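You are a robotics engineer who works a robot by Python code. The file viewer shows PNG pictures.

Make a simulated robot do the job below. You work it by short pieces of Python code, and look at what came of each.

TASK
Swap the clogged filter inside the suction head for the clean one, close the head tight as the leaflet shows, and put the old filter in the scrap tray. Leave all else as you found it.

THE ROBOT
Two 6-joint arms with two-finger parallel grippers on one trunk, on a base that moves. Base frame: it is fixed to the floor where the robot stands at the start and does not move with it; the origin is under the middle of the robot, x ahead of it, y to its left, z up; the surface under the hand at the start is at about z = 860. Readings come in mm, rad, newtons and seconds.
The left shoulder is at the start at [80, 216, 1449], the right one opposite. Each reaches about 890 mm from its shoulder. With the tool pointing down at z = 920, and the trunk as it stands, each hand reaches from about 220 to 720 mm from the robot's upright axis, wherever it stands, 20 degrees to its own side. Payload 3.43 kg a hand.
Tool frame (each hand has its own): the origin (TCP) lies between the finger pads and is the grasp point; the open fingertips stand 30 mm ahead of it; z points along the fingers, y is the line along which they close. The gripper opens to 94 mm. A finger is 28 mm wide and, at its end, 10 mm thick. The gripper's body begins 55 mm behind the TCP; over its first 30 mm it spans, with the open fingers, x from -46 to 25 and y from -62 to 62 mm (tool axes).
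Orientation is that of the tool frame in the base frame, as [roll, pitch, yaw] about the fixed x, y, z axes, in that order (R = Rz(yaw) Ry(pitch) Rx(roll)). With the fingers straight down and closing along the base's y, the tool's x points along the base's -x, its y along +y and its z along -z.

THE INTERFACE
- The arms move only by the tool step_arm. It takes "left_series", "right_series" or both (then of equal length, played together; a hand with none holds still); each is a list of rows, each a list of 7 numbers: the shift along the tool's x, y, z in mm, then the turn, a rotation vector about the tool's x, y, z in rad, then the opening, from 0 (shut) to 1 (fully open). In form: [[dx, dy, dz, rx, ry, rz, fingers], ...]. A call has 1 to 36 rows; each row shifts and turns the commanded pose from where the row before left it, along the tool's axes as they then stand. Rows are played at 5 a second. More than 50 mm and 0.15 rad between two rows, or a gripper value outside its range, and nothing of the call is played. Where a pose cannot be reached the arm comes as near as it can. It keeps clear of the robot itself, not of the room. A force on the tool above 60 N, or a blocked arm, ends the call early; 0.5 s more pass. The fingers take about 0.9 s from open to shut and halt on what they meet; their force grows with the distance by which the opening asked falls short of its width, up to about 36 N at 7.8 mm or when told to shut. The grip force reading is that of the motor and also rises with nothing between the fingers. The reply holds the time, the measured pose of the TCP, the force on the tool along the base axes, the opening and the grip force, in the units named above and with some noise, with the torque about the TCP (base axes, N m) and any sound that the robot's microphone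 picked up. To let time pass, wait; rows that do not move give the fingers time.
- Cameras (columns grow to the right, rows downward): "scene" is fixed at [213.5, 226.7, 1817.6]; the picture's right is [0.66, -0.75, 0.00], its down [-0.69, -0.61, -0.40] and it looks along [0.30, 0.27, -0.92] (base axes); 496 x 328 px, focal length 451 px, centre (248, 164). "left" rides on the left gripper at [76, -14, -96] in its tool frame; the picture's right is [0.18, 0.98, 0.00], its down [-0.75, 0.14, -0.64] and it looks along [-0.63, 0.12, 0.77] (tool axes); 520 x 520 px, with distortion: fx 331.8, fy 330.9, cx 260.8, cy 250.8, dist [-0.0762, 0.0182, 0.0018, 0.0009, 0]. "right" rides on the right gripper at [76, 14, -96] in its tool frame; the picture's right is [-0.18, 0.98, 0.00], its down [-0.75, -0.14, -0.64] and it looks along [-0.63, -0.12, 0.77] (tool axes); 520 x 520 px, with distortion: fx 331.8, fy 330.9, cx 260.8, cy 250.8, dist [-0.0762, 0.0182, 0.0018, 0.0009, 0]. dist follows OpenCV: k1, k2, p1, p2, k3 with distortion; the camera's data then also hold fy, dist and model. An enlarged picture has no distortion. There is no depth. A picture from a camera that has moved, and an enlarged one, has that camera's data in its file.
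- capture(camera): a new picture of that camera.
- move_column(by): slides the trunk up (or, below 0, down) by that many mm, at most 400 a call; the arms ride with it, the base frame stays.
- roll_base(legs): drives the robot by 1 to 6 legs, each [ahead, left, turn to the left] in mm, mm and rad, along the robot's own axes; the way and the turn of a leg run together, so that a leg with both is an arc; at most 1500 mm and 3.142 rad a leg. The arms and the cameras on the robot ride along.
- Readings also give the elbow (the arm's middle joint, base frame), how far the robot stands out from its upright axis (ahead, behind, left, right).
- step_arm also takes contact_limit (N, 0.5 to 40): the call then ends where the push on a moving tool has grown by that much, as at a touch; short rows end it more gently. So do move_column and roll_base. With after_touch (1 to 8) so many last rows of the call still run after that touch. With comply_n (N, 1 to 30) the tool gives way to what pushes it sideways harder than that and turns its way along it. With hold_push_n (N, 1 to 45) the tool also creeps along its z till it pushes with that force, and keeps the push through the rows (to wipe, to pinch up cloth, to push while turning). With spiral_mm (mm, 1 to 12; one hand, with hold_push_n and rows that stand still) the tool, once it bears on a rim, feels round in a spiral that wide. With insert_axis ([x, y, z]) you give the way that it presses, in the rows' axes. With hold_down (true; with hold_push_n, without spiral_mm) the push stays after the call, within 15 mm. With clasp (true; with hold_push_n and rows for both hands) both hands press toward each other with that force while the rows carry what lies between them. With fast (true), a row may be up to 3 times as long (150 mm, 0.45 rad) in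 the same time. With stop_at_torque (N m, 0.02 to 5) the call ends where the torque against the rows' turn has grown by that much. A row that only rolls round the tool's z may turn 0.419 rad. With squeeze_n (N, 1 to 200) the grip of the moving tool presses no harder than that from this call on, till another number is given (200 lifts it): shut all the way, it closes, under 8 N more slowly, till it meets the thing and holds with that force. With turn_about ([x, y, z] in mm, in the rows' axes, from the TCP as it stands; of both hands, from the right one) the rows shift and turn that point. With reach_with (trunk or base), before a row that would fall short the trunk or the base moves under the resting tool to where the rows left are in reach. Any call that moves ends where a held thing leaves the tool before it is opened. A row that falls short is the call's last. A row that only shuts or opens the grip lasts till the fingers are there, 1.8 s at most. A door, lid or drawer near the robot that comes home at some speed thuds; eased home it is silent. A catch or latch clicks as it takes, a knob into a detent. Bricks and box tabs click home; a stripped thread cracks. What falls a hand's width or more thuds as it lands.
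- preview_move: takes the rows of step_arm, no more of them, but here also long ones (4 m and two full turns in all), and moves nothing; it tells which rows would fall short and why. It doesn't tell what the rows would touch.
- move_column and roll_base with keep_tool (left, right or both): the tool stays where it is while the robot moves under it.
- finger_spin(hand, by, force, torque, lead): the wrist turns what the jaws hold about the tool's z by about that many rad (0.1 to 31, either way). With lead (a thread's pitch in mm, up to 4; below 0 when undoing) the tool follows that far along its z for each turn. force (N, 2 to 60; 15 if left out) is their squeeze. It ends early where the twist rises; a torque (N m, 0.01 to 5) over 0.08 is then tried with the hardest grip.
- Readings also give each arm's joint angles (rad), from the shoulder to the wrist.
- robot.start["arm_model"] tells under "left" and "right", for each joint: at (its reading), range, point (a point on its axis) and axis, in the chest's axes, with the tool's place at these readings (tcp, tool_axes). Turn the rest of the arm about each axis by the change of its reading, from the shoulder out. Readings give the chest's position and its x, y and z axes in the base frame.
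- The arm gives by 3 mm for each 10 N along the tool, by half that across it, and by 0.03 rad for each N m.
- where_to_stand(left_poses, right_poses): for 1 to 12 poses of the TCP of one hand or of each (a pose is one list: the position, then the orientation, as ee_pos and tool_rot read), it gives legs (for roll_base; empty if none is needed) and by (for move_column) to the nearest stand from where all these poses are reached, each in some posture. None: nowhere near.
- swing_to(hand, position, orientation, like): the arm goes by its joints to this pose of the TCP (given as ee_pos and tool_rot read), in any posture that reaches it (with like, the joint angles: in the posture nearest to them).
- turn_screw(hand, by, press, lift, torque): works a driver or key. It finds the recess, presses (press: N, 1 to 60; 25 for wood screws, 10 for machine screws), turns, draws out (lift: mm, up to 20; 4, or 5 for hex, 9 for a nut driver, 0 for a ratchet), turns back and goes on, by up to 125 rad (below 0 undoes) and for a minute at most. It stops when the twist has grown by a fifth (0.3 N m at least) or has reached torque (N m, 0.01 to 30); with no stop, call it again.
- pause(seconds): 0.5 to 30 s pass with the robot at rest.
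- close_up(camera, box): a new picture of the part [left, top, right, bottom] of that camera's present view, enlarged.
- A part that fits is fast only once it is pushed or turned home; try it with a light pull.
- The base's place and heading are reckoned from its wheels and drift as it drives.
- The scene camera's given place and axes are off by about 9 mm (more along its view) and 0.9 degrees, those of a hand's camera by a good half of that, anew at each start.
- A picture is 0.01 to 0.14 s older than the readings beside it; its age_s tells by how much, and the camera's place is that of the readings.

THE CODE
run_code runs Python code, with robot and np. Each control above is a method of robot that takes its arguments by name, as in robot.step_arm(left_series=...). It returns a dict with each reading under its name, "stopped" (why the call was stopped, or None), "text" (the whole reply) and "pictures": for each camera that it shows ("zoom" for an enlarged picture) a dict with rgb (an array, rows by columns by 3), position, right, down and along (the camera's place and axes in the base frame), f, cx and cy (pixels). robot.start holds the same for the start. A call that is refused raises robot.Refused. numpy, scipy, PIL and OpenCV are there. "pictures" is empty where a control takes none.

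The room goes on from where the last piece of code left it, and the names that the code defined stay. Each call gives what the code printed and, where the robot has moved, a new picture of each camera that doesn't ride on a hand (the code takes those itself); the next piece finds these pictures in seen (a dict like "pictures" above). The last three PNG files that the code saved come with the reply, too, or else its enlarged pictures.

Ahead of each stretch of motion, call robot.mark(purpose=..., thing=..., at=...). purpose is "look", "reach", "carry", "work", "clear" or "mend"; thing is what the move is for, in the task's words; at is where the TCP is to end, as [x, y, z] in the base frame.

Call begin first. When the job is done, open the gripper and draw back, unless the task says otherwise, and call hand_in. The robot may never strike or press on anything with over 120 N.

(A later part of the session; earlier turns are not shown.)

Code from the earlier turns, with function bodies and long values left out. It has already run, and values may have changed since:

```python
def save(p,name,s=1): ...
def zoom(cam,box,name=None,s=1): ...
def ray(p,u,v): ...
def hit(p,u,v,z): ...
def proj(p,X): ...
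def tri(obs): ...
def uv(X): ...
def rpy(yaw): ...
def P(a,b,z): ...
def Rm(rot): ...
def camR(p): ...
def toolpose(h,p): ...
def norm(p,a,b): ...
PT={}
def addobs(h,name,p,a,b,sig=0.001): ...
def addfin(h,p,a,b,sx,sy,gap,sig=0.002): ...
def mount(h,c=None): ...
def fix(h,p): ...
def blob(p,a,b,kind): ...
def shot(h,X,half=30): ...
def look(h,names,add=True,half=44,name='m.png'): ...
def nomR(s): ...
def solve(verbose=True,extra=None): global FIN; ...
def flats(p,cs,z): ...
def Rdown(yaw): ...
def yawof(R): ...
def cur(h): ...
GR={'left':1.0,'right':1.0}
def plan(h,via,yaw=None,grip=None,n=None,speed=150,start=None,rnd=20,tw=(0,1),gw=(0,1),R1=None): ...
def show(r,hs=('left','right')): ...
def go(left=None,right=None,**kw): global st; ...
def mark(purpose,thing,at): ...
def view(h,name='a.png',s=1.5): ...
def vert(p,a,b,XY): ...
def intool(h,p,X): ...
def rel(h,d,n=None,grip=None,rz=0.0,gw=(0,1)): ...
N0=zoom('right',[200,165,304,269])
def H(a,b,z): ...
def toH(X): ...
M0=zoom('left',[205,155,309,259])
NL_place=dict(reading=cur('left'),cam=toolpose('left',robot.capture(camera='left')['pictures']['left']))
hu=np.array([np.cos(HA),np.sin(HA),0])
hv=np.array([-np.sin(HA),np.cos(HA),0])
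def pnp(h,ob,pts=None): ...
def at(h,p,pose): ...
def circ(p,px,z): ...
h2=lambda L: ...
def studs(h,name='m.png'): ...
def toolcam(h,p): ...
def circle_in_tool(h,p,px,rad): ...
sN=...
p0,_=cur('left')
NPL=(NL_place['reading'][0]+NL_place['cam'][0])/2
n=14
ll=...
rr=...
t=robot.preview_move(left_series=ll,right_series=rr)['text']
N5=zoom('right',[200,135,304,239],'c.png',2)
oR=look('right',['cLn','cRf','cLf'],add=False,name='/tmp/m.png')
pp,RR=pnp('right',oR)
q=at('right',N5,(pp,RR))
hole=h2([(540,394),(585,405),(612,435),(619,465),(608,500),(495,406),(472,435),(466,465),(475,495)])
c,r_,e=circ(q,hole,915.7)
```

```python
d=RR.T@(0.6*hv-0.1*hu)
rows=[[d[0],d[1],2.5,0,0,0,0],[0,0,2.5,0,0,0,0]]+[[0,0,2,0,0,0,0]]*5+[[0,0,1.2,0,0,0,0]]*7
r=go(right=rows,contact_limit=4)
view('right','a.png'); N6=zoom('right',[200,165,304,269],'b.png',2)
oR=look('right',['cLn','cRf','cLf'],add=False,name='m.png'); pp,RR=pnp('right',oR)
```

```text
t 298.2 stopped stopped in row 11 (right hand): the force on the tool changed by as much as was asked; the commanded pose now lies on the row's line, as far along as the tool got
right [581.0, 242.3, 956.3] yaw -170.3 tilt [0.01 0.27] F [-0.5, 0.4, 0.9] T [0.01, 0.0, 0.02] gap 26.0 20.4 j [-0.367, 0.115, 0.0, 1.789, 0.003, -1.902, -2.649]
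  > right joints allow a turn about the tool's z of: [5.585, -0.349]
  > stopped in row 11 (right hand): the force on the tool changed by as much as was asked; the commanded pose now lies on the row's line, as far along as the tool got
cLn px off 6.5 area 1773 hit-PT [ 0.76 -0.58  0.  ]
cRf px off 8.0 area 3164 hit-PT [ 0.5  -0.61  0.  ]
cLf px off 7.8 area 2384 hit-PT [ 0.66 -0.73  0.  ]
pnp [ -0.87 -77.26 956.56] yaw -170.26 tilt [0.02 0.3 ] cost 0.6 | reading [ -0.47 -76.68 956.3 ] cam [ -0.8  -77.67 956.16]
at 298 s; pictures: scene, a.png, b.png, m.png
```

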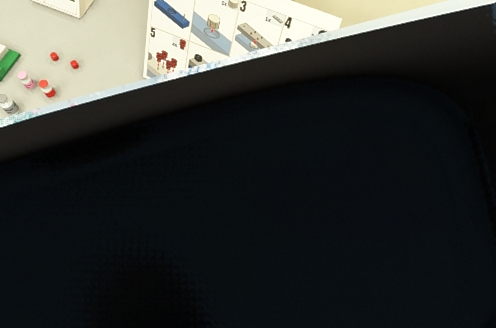

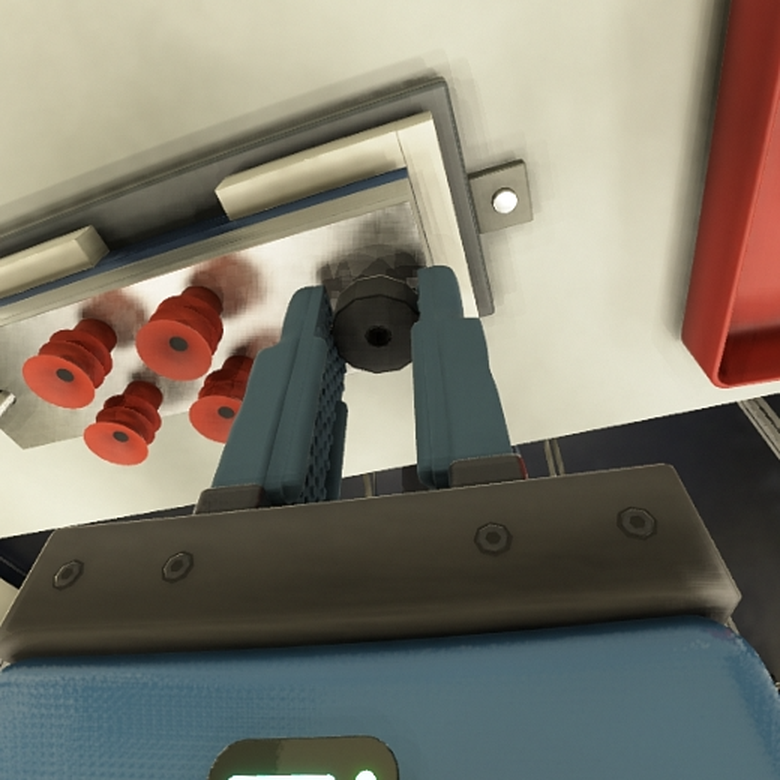

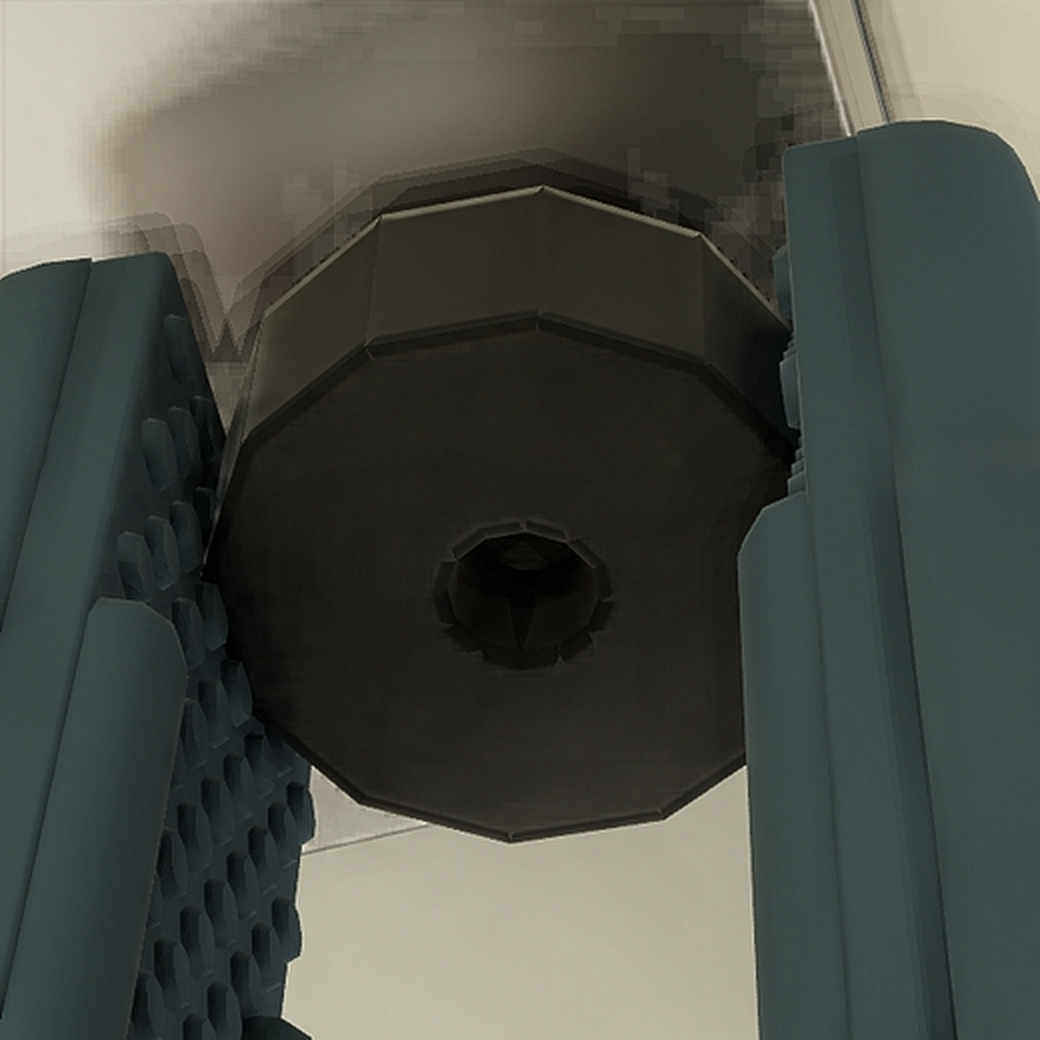

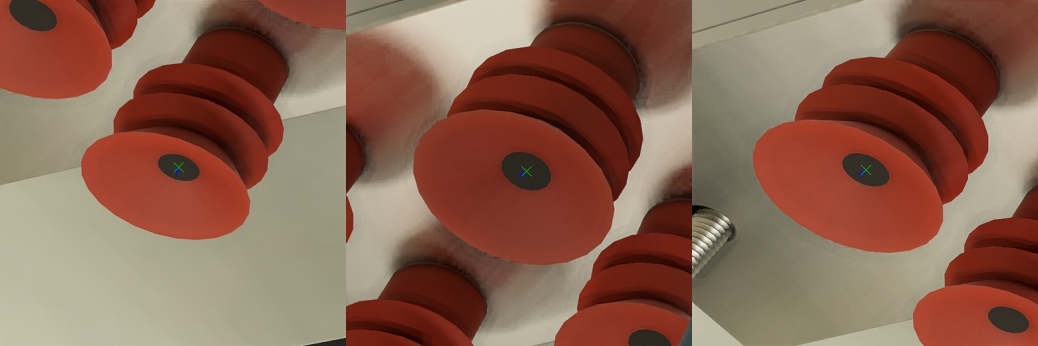

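```python
mark('work','right thumb nut',PT['sR']+[0,0,20])
r=robot.finger_spin(hand='right',by=31,force=20,torque=0.6,lead=1.0); st=r; show(r,['right'])
view('right','a.png'); N7=zoom('right',[200,165,304,269],'b.png',2)
```

```text
t 359.0 stopped None
right [582.4, 242.0, 952.6] yaw -110.7 tilt [-0.19  0.07] F [-0.5, -0.3, 1.3] T [-0.01, 0.0, 0.0] gap 40.4 0.1 j [-0.367, 0.119, 0.0, 1.772, 0.003, -1.894, 2.599]
  > left_mean force: [-0.03, 0.05, -0.01]
  > right_mean force: [-0.2, -0.33, 0.41]
  > fingers rolled: 20.944
  > strokes: 7
at 359 s; pictures: scene, a.png, b.png
```

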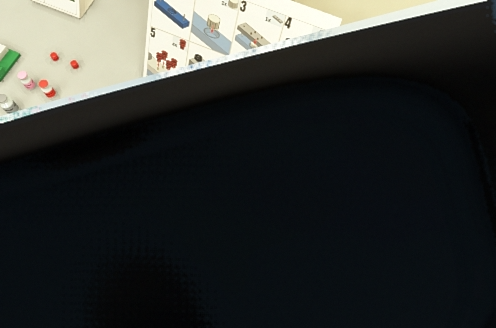

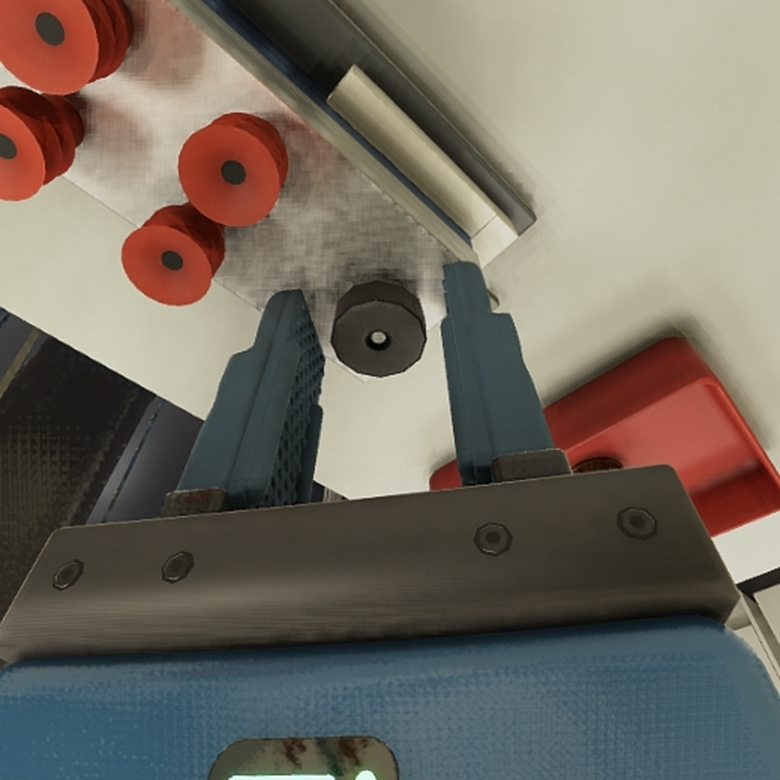

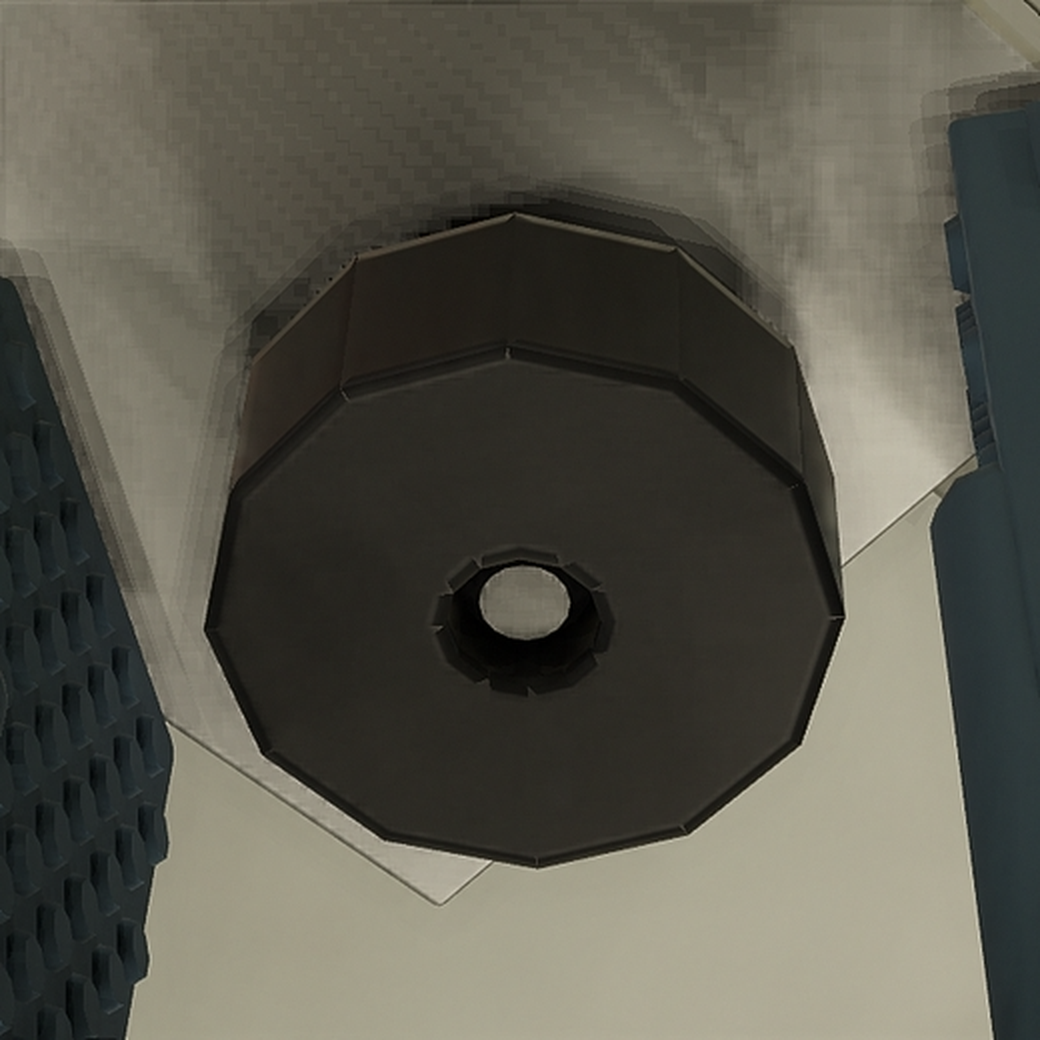

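```python
r=robot.finger_spin(hand='right',by=10,force=20,torque=0.6,lead=1.0); st=r; show(r,['right'])
view('right','a.png'); N8=zoom('right',[200,165,304,269],'b.png',2)
```

```text
t 393.0 stopped it turns too hard, or the strokes slip, at about 0.39 N m
right [580.3, 243.0, 952.1] yaw -55.2 tilt [ 0.   -0.07] F [-0.1, -0.2, -0.1] T [0.02, 0.0, 0.0] gap 40.4 0.0 j [-0.368, 0.115, 0.0, 1.775, -0.002, -1.89, 1.627]
  > left_mean force: [-0.04, -0.1, 0.07]
  > right_mean force: [-0.24, 0.03, 0.02]
  > fingers rolled: 4.992
  > strokes: 4
  > stopped: it turns too hard, or the strokes slip, at about 0.39 N m
at 393 s; pictures: scene, a.png, b.png
```

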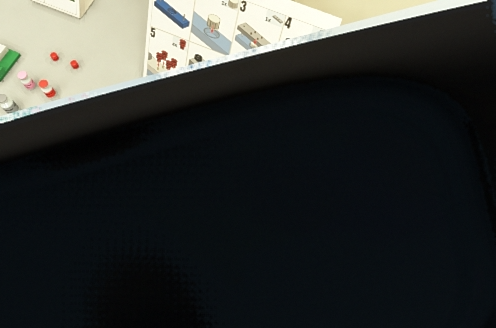

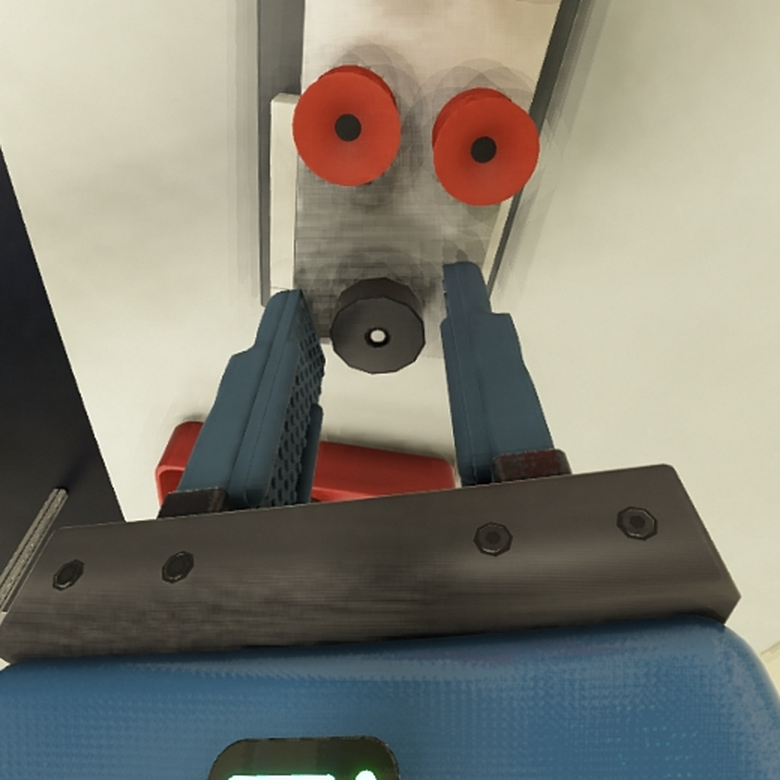

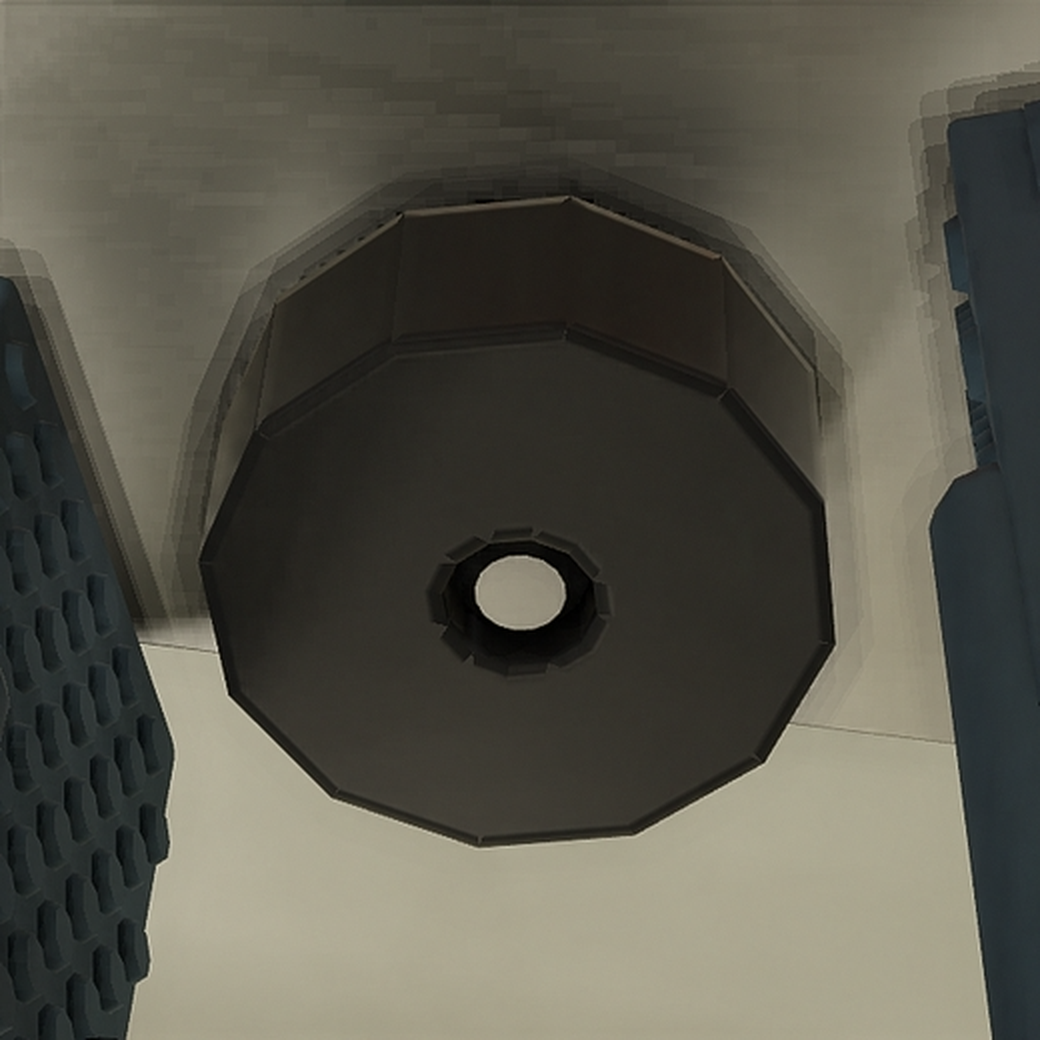

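```python
def depth(h,p,cs,sp):
    s,e=circle_in_tool(h,p,cs,14.0); q=toolcam(h,p); c=Rdown(0)@s
    z,off=vert(q,sp[0],sp[1],c); X=np.array([hit(q,a,b,c[2]) for a,b in cs]); an=np.arctan2(X[:,1]-c[1],X[:,0]-c[0])
    ph=np.angle(np.exp(12j*(an+yawof(toolpose(h,p)[1]))).mean())/12
    return 'nut in tool',s,'top over stud tip %.2f'%(c[2]-z),'off %.2f'%off,'phase %.1f'%np.degrees(ph)
x,y,a=blob(N8,260,296,'bright')
print('now',depth('right',N8,h2([(566,322),(729,380),(824,497),(835,643),(764,763),(636,834),(479,847),(332,797),(228,694),(200,563),(257,427),(391,338)]),(x,y)))
x,y,a=blob(N7,262,301,'bright')
print('before last',depth('right',N7,h2([(508,345),(680,373),(802,481),(845,618),(804,747),(688,834),(538,868),(385,840),(263,753),(205,629),(231,493),(340,384)]),(x,y)))
save(N0,'a.png',2); save(M0,'b.png',2)
```

```text
now ('nut in tool', array([-0.34, -0.34, 19.91]), 'top over stud tip 0.65', 'off 0.09', 'phase -14.4')
before last ('nut in tool', array([-1.42, -0.38, 19.82]), 'top over stud tip 1.51', 'off 0.10', 'phase 0.0')
at 393 s; pictures: a.png, b.png
```

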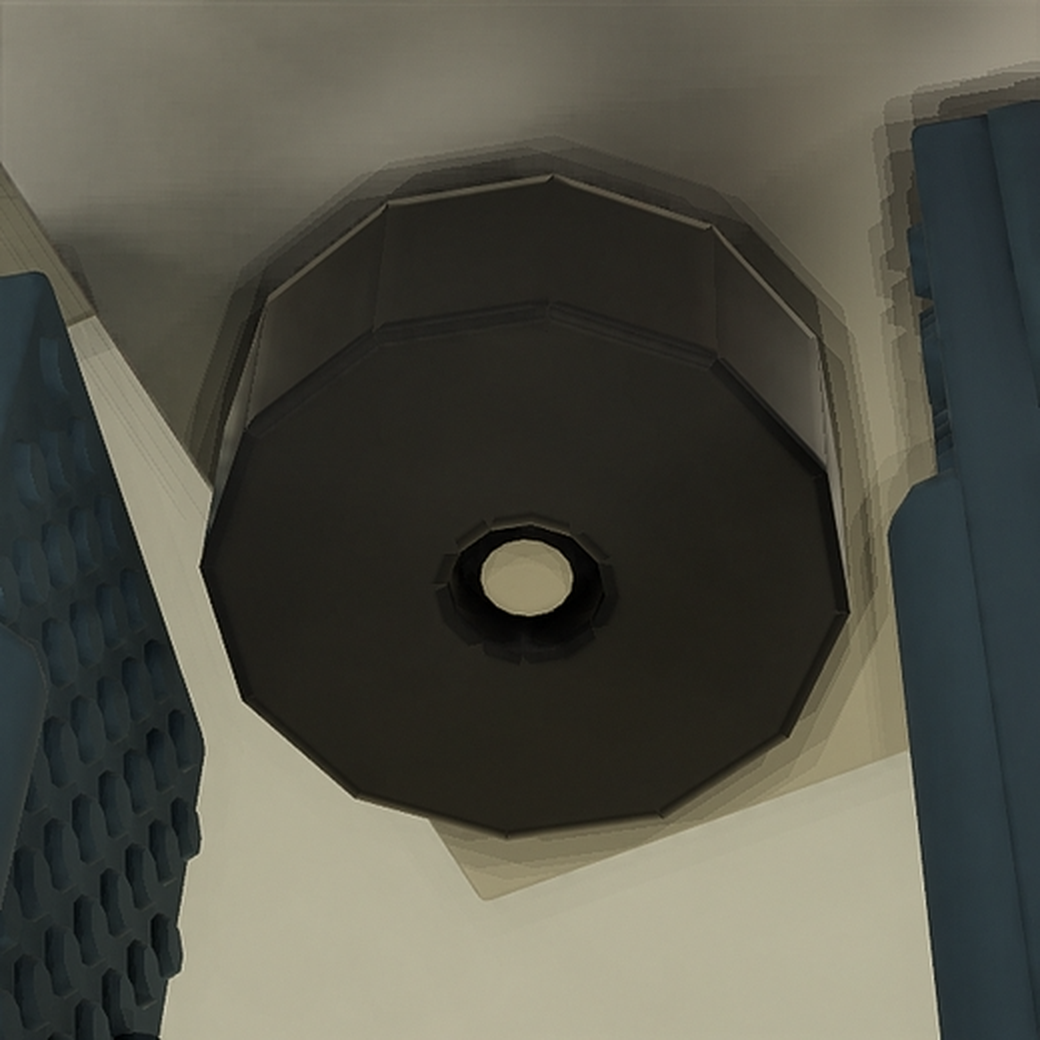

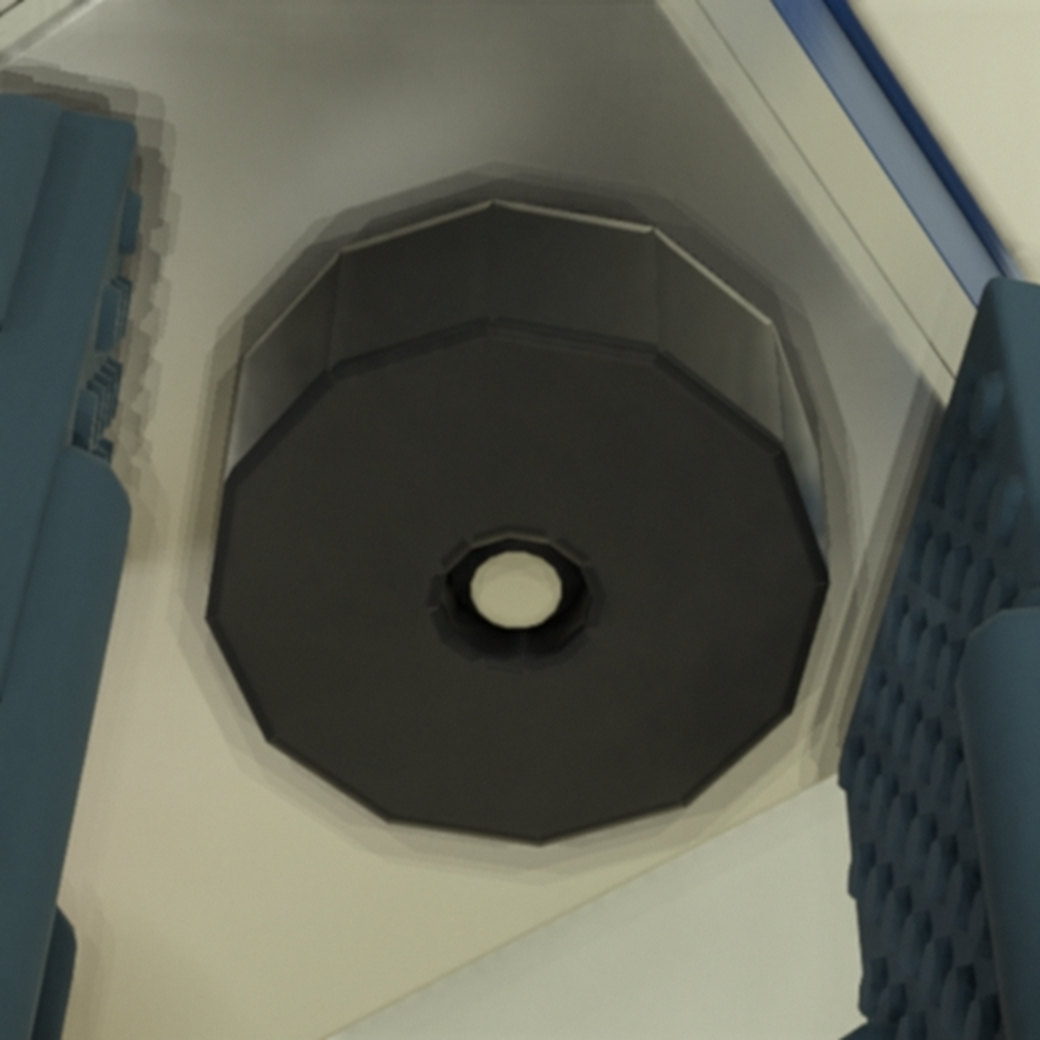

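```python
x,y,a=blob(N0,263,289,'bright')
print('right at start',depth('right',N0,h2([(549,300),(718,353),(826,472),(849,611),(790,736),(661,817),(506,838),(355,797),(243,700),(202,567),(246,424),(375,330)]),(x,y)))
x,y,a=blob(M0,258,295,'bright')
print('left at start',depth('left',M0,h2([(491,318),(658,345),(782,447),(830,582),(793,711),(686,805),(540,844),(388,820),(267,740),(206,618),(225,485),(328,370)]),(x,y)))
M3=zoom('left',[205,125,309,229],'c.png',2)
cs=h2([(460,349),(610,367),(724,457),(773,582),(748,706),(657,799),(532,842),(397,825),(289,751),(227,639),(237,512),(322,400)])
s,e=circle_in_tool('left',M3,cs,14.0); print(s,e,cur('left')[0][2]-s[2])
q=toolcam('left',M3); X=np.array([hit(q,a,b,-s[2]) for a,b in cs]); an=np.arctan2(*(X-X.mean(0))[:,1::-1].T); ph=np.degrees(np.angle(np.exp(12j*an).mean())/12); print('corner phase',ph)
```

```text
right at start ('nut in tool', array([ 0.88,  0.17, 19.09]), 'top over stud tip 0.74', 'off 0.04', 'phase -14.2')
left at start ('nut in tool', array([-1.07,  0.44, 20.68]), 'top over stud tip 0.71', 'off 0.08', 'phase -13.8')
[-0.43 -1.11 45.34] 0.06995670676095665 875.156739007073
corner phase -12.45180644710559
at 393 s; pictures: c.png
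```

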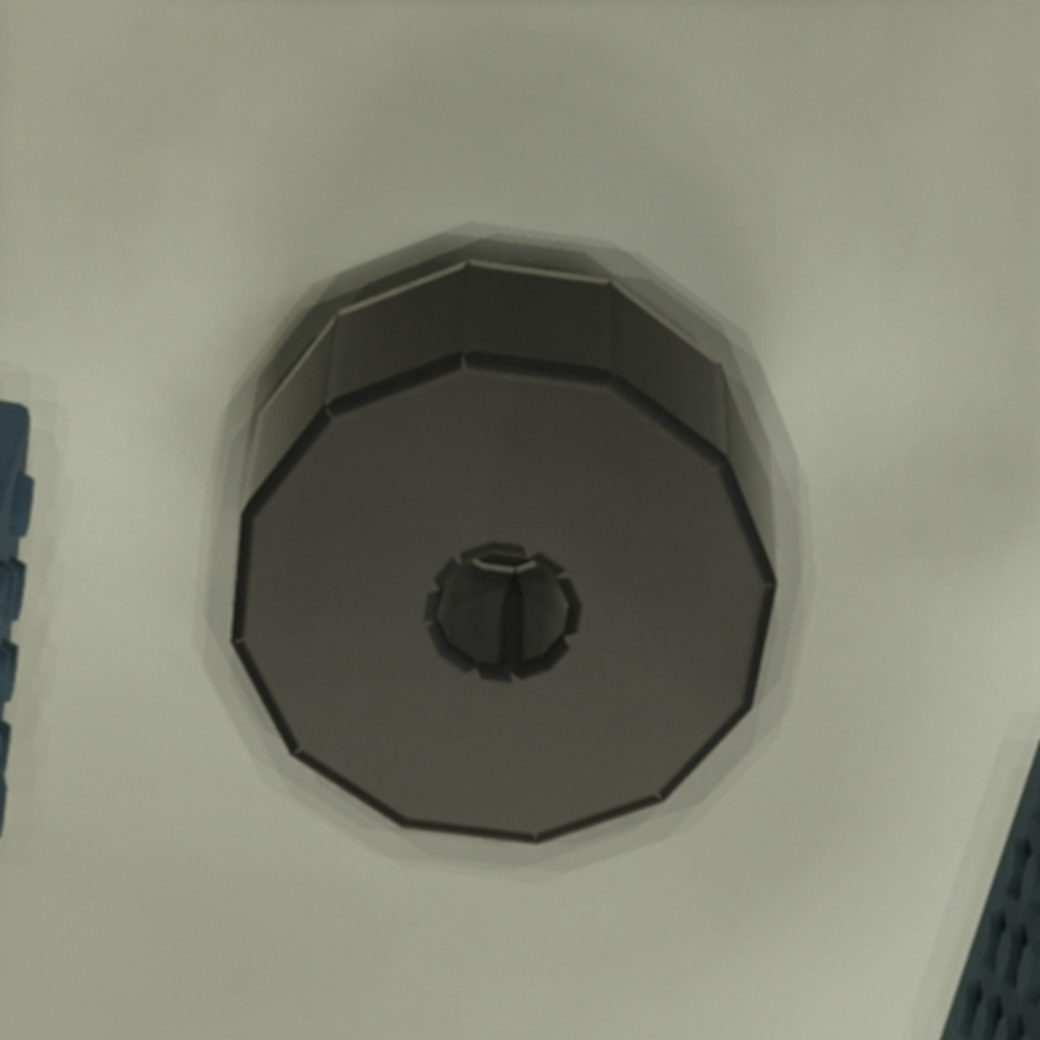

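```python
GR['right']=40.4/94
p0,_=cur('right')
mark('clear','right thumb nut',H(10,-215,982))
rows=plan('right',[p0*[1,1,0]+[0,0,982],H(10,-215,982)],yaw=np.radians(-10),grip=1.0,n=11,rnd=20,tw=(0.25,1),gw=(0.4,0.6))
t=robot.preview_move(right_series=rows)['text']; print(t)
if 'every row' in t:
    r=go(right=rows)
    mark('reach','left thumb nut',NPL)
    r=go(left=rel('left',[-0.4,-0.85,25.0],n=4,rz=np.radians(-2.5)))
    r=go(left=[[0,0,0,0,0,0,0]],squeeze_n=20)
    M4=zoom('left',[205,155,309,259],'a.png',2); view('right','b.png')
```

```text
every row is in reach
t 396.3 stopped None
right [630.7, 111.7, 982.8] yaw -10.1 tilt [0.03 0.15] F [0.9, 0.0, -0.2] T [-0.01, -0.02, -0.01] gap 93.9 0.0 j [-0.005, 0.087, 0.0, 1.908, 0.002, -1.995, 0.478]
  > right joints allow a turn about the tool's z of: [2.443, -3.491]
t 397.4 stopped None
left [505.0, 490.4, 895.4] yaw 124.3 tilt [-0.3   0.07] F [-0.1, 0.5, -0.2] T [0.0, -0.03, 0.0] gap 46.9 0.1 j [-0.086, 0.023, 0.0, 1.703, -0.002, -1.728, 1.958]
  > left joints allow a turn about the tool's z of: [4.887, -1.047]
t 399.0 stopped None
left [505.5, 490.5, 895.6] yaw 124.4 tilt [-0.3   0.07] F [-0.2, 0.0, 1.1] T [0.0, 0.03, 0.01] gap 27.2 21.4 j [-0.084, 0.026, 0.0, 1.702, -0.002, -1.73, 1.958]
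  > left_mean force: [0.02, 0.13, -0.01]
  > right_mean force: [-0.05, 0.19, -0.28]
  > left joints allow a turn about the tool's z of: [4.887, -1.047]
at 399 s; pictures: scene, a.png, b.png
```

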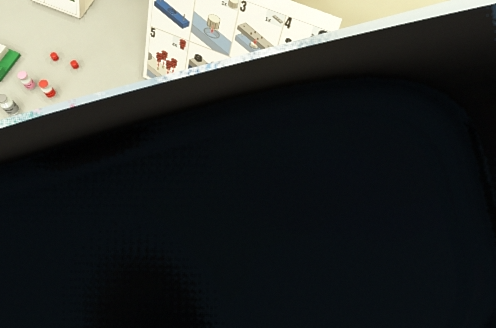

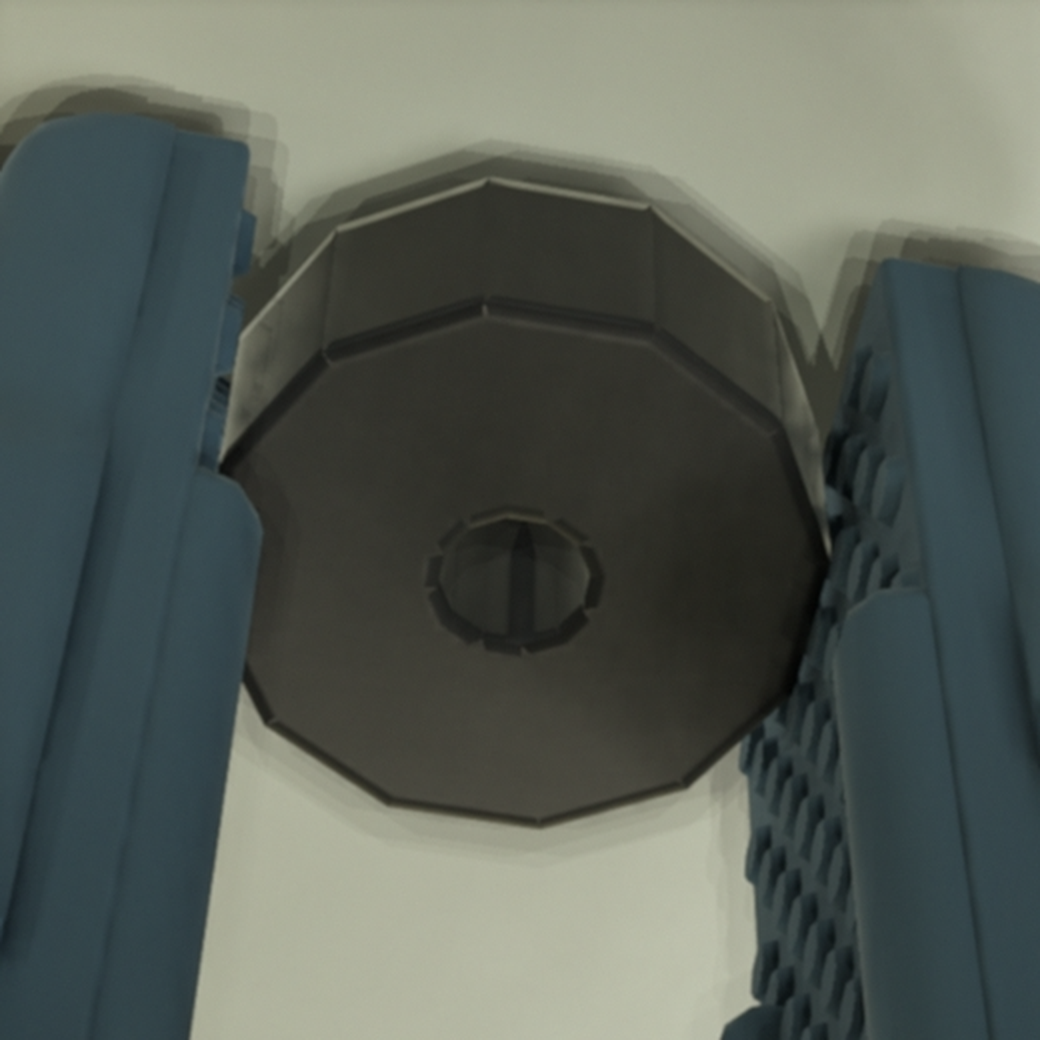

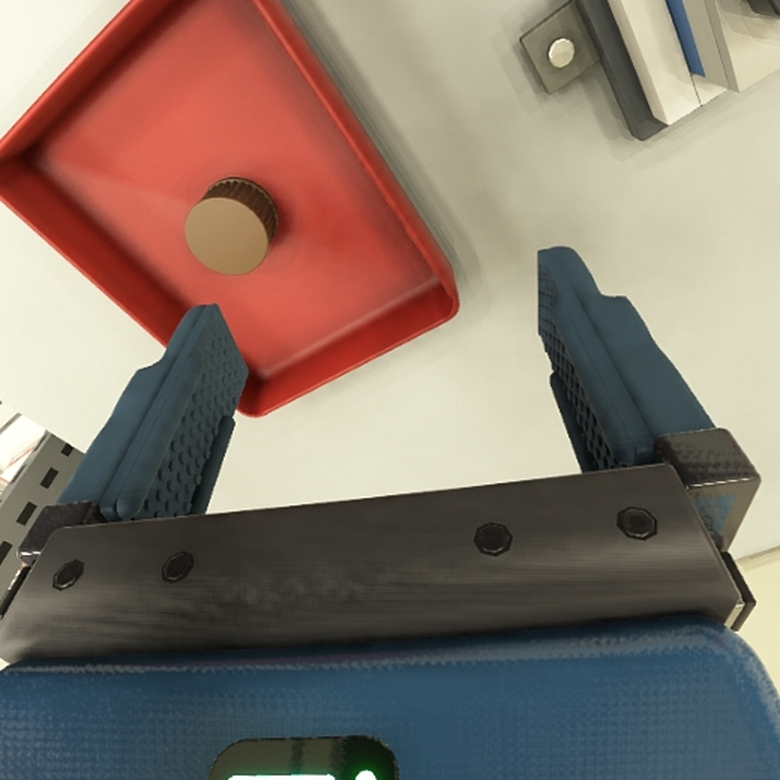

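```python
sM,e=circle_in_tool('left',M4,h2([(485,298),(656,324),(780,427),(831,565),(686,787),(539,828),(387,803),(267,723),(219,465),(324,350)]),14.0); print('nut in tool',sM,e)
p0,_=cur('left')
mark('carry','left thumb nut',PT['sL']+[0,0,25])
rows=plan('left',[p0*[1,1,0]+[0,0,979],PT['sL']*[1,1,0]+[0,0,975]],yaw=np.radians(136),n=10,rnd=45,tw=(0.2,1))
t=robot.preview_move(left_series=rows)['text']; print(t)
if 'every row' in t:
    r=go(left=rows)
    view('left','a.png'); M5=zoom('left',[205,125,309,229],'b.png',2)
    oL=look('left',['cRn','cLn','cLf'],add=False); pp,RR=pnp('left',oL)
```

```text
nut in tool [-0.15  0.18 20.75] 0.06311248522356583
every row is in reach
t 401.4 stopped None
left [537.0, 389.8, 974.8] yaw 135.9 tilt [ 0.22 -0.26] F [-0.5, 0.5, 0.2] T [0.02, 0.02, 0.01] gap 27.0 21.5 j [-0.354, 0.122, 0.0, 1.836, 0.003, -1.953, 2.431]
  > left joints allow a turn about the tool's z of: [5.411, -0.524]
cRn px off 3.6 area 6124 hit-PT [0.25 0.04 0.  ]
cLn px off 7.4 area 4342 hit-PT [0.57 0.14 0.  ]
cLf px off 9.6 area 5548 hit-PT [ 0.62 -0.05  0.  ]
pnp [ -2.82  76.09 973.57] yaw 135.96 tilt [ 0.21 -0.26] cost 4.3 | reading [ -2.36  77.23 974.8 ] cam [ -2.2   76.02 973.34]
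at 401 s; pictures: scene, a.png, b.png, m.png
```

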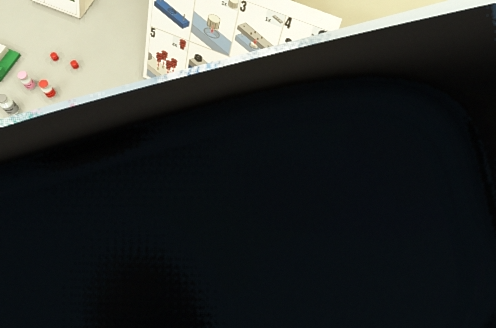

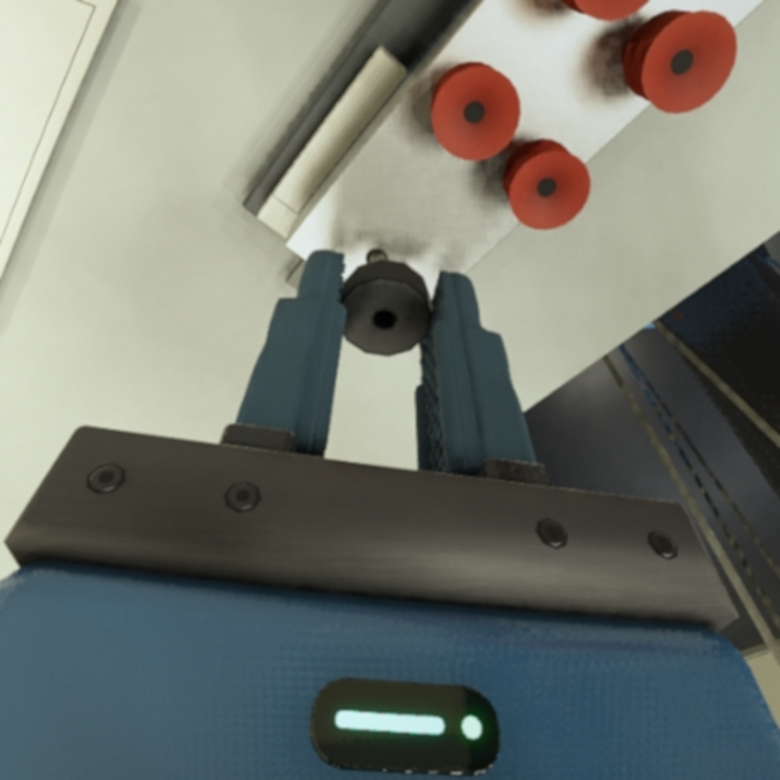

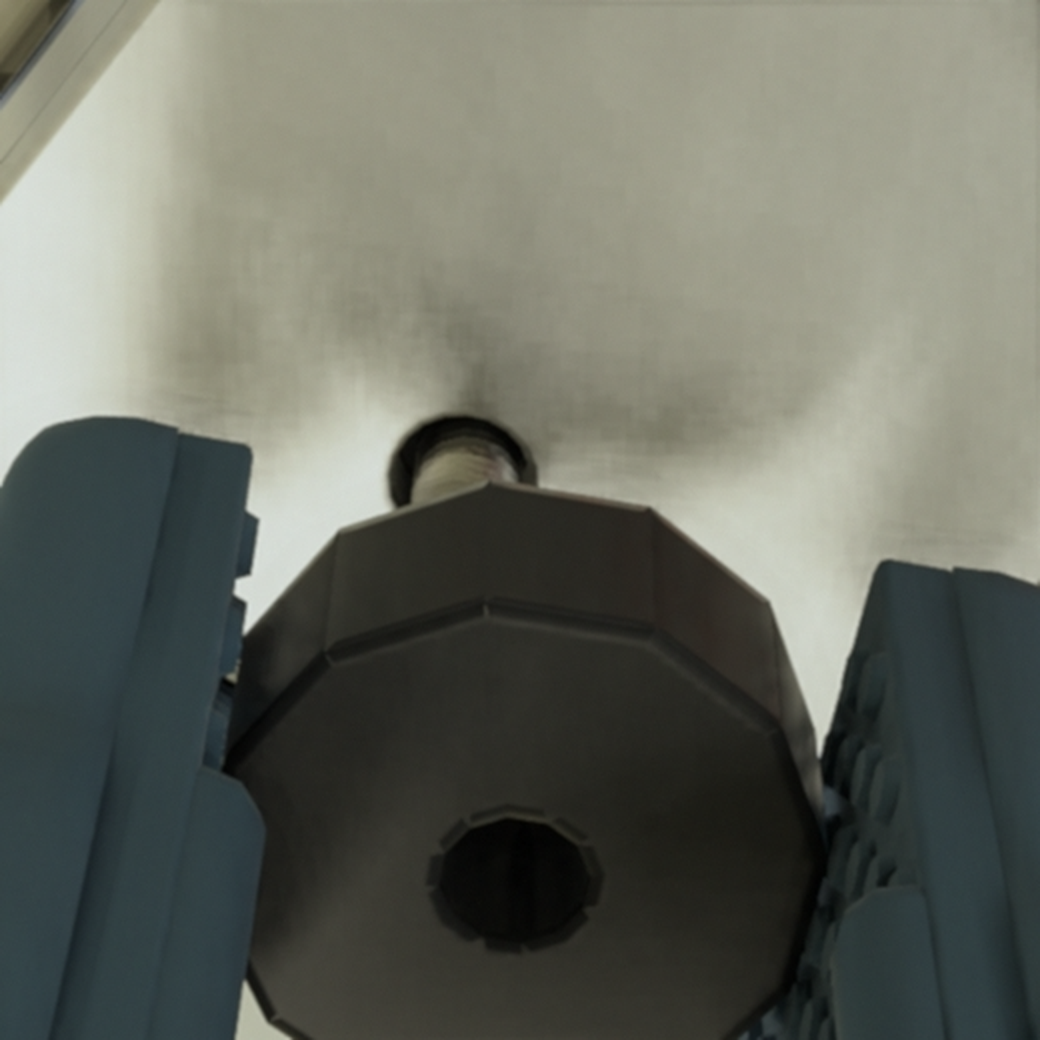

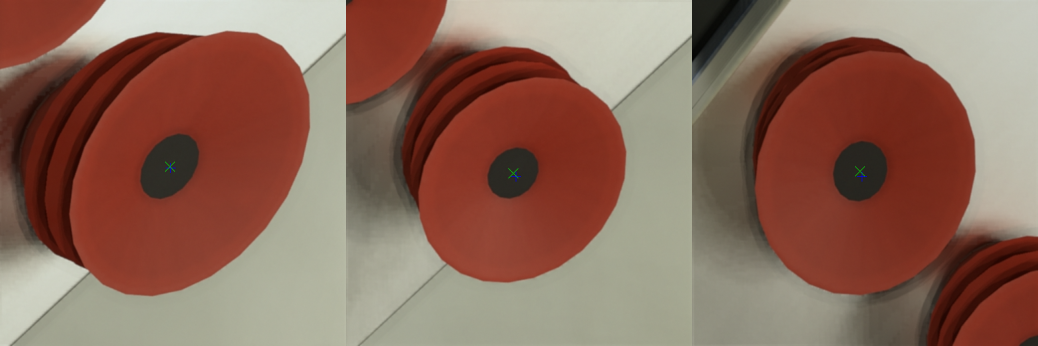

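```python
q=at('left',M5,(pp,RR))
hole=h2([(462,414),(500,424),(526,447),(537,478),(425,423),(399,446),(388,478),(394,505)])
c,r_,e=circ(q,hole,915.7); print('hole',toH(c),r_,e,RR.T@(c-pp))
sh=hit(q,465/2,490/2,915.7); print('shaft',toH(sh))
ax=pp+RR@np.array([sM[0],sM[1],pp[2]-932]); print('nut axis',toH(ax))
```

```text
hole [  0.07  77.69 915.7 ] 3.9741799166618463 0.018429167042788838 [-0.28 -3.35 57.87]
shaft [ -0.27  77.92 915.7 ]
nut axis [ -2.96  75.9  932.  ]
at 401 s; pictures: none, as the robot has not moved
```

```python
d=RR.T@(2.75*hu+1.9*hv)
rows=[[d[0]*0.7,d[1]*0.7,1.0,0,0,0,0],[d[0]*0.3,d[1]*0.3,1.5,0,0,0,0],[0,0,1.5,0,0,0,0]]+[[0,0,2,0,0,0,0]]*4+[[0,0,1.2,0,0,0,0]]*8
r=go(left=rows,contact_limit=4)
M6=zoom('left',[205,155,309,259],'a.png',2)
oL=look('left',['cRn','cLn','cLf'],add=False); pp,RR=pnp('left',oL)
```

```text
t 403.1 stopped stopped in row 6 (left hand): the force on the tool changed by as much as was asked; the commanded pose now lies on the row's line, as far along as the tool got
left [540.1, 391.9, 968.6] yaw 135.8 tilt [ 0.27 -0.22] F [0.2, -0.2, 0.6] T [-0.01, -0.01, 0.01] gap 27.0 21.3 j [-0.347, 0.126, 0.0, 1.815, 0.005, -1.936, 2.424]
  > left joints allow a turn about the tool's z of: [5.411, -0.524]
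  > stopped in row 6 (left hand): the force on the tool changed by as much as was asked; the commanded pose now lies on the row's line, as far along as the tool got
cRn px off 8.2 area 6462 hit-PT [0.51 0.33 0.  ]
cLn px off 13.5 area 4520 hit-PT [0.74 0.7  0.  ]
cLf px off 15.8 area 5834 hit-PT [0.92 0.57 0.  ]
pnp [  0.22  77.4  968.4 ] yaw 135.89 tilt [ 0.3  -0.24] cost 4.9 | reading [  1.19  78.4  968.6 ] cam [  1.47  77.81 968.99]
at 403 s; pictures: scene, a.png, m.png
```

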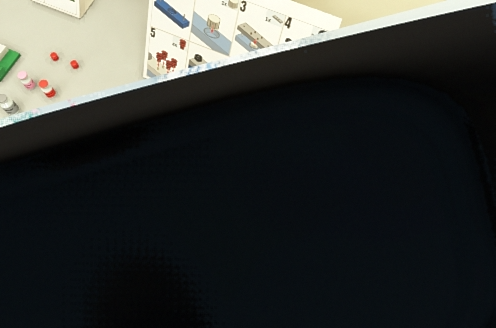

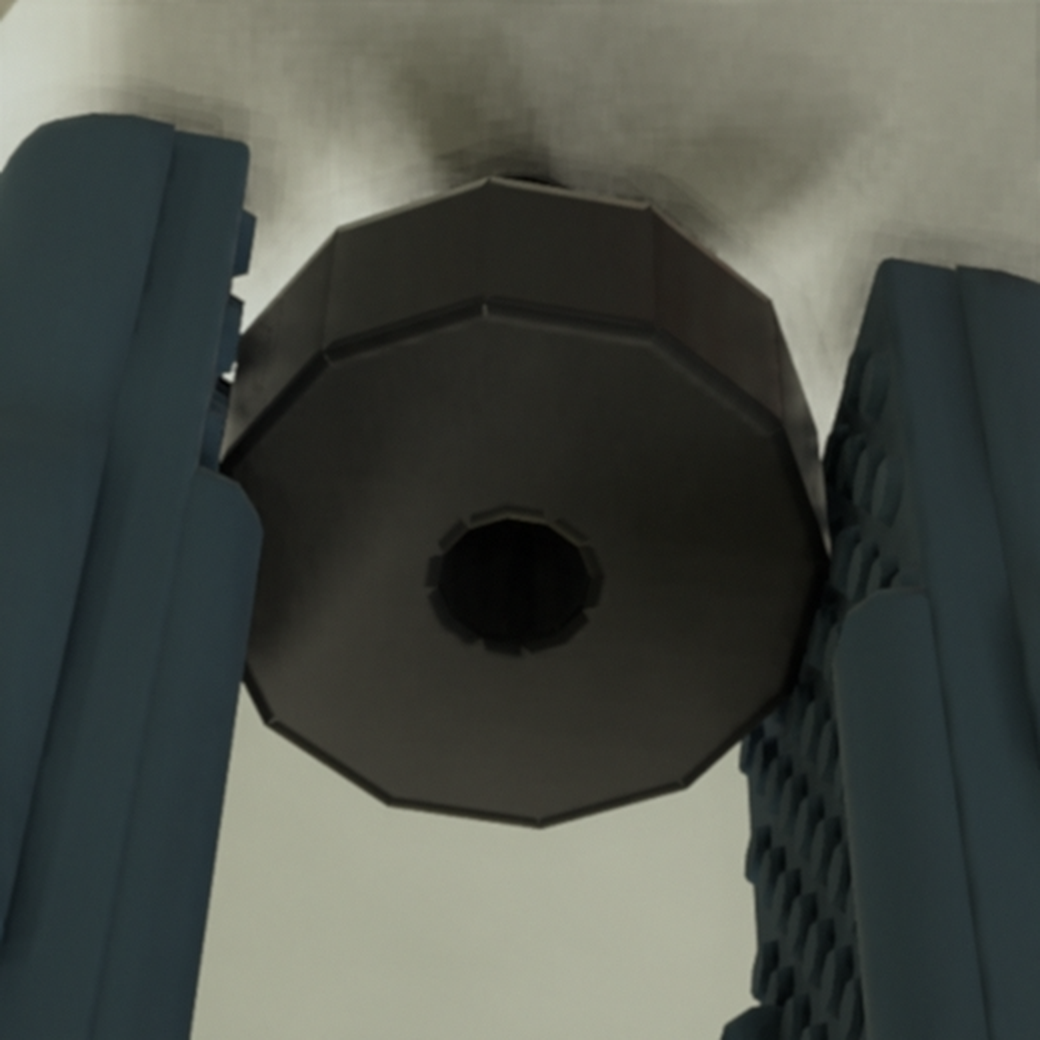

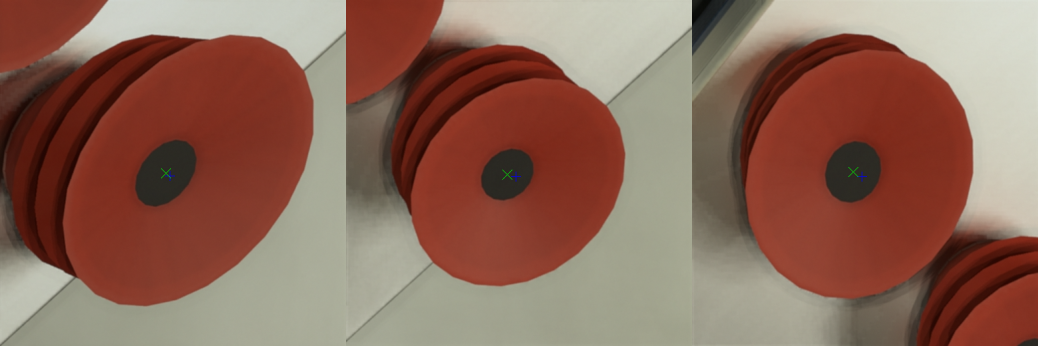

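```python
ax=pp+RR@np.array([sM[0],sM[1],pp[2]-932]); dd=H(-0.27,77.92,932)-ax; dd[2]=0; print(toH(ax),dd)
d=RR.T@dd
rows=[[d[0],d[1],-0.2,0,0,0,0],[0,0,0.5,0,0,0,0],[0,0,1,0,0,0,0]]+[[0,0,1.5,0,0,0,0]]*9
r=go(left=rows,contact_limit=4)
M6=zoom('left',[205,155,309,259],'a.png',2)
oL=look('left',['cRn','cLn','cLf'],add=False); pp,RR=pnp('left',oL)
```

```text
[  0.13  77.24 932.  ] [-0.57  0.54  0.  ]
t 405.9 stopped stopped in row 12 (left hand): the force on the tool changed by as much as was asked; the commanded pose now lies on the row's line, as far along as the tool got
left [538.2, 392.9, 956.6] yaw 135.9 tilt [ 0.35 -0.05] F [0.1, -0.4, 0.2] T [-0.02, 0.09, 0.03] gap 27.0 21.0 j [-0.347, 0.112, 0.0, 1.792, -0.002, -1.897, 2.423]
  > left joints allow a turn about the tool's z of: [5.411, -0.524]
  > stopped in row 12 (left hand): the force on the tool changed by as much as was asked; the commanded pose now lies on the row's line, as far along as the tool got
cRn px off 23.4 area 8047 hit-PT [ 1.34 -0.07  0.  ]
cLn px off 19.8 area 5374 hit-PT [1.45 0.16 0.  ]
cLf px off 26.0 area 7061 hit-PT [1.56 0.08 0.  ]
pnp [ -1.23  78.83 956.25] yaw 135.96 tilt [0.42 0.05] cost 2.8 | reading [ -0.36  79.89 956.6 ] cam [  0.42  78.5  956.71]
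at 406 s; pictures: scene, a.png, m.png
```

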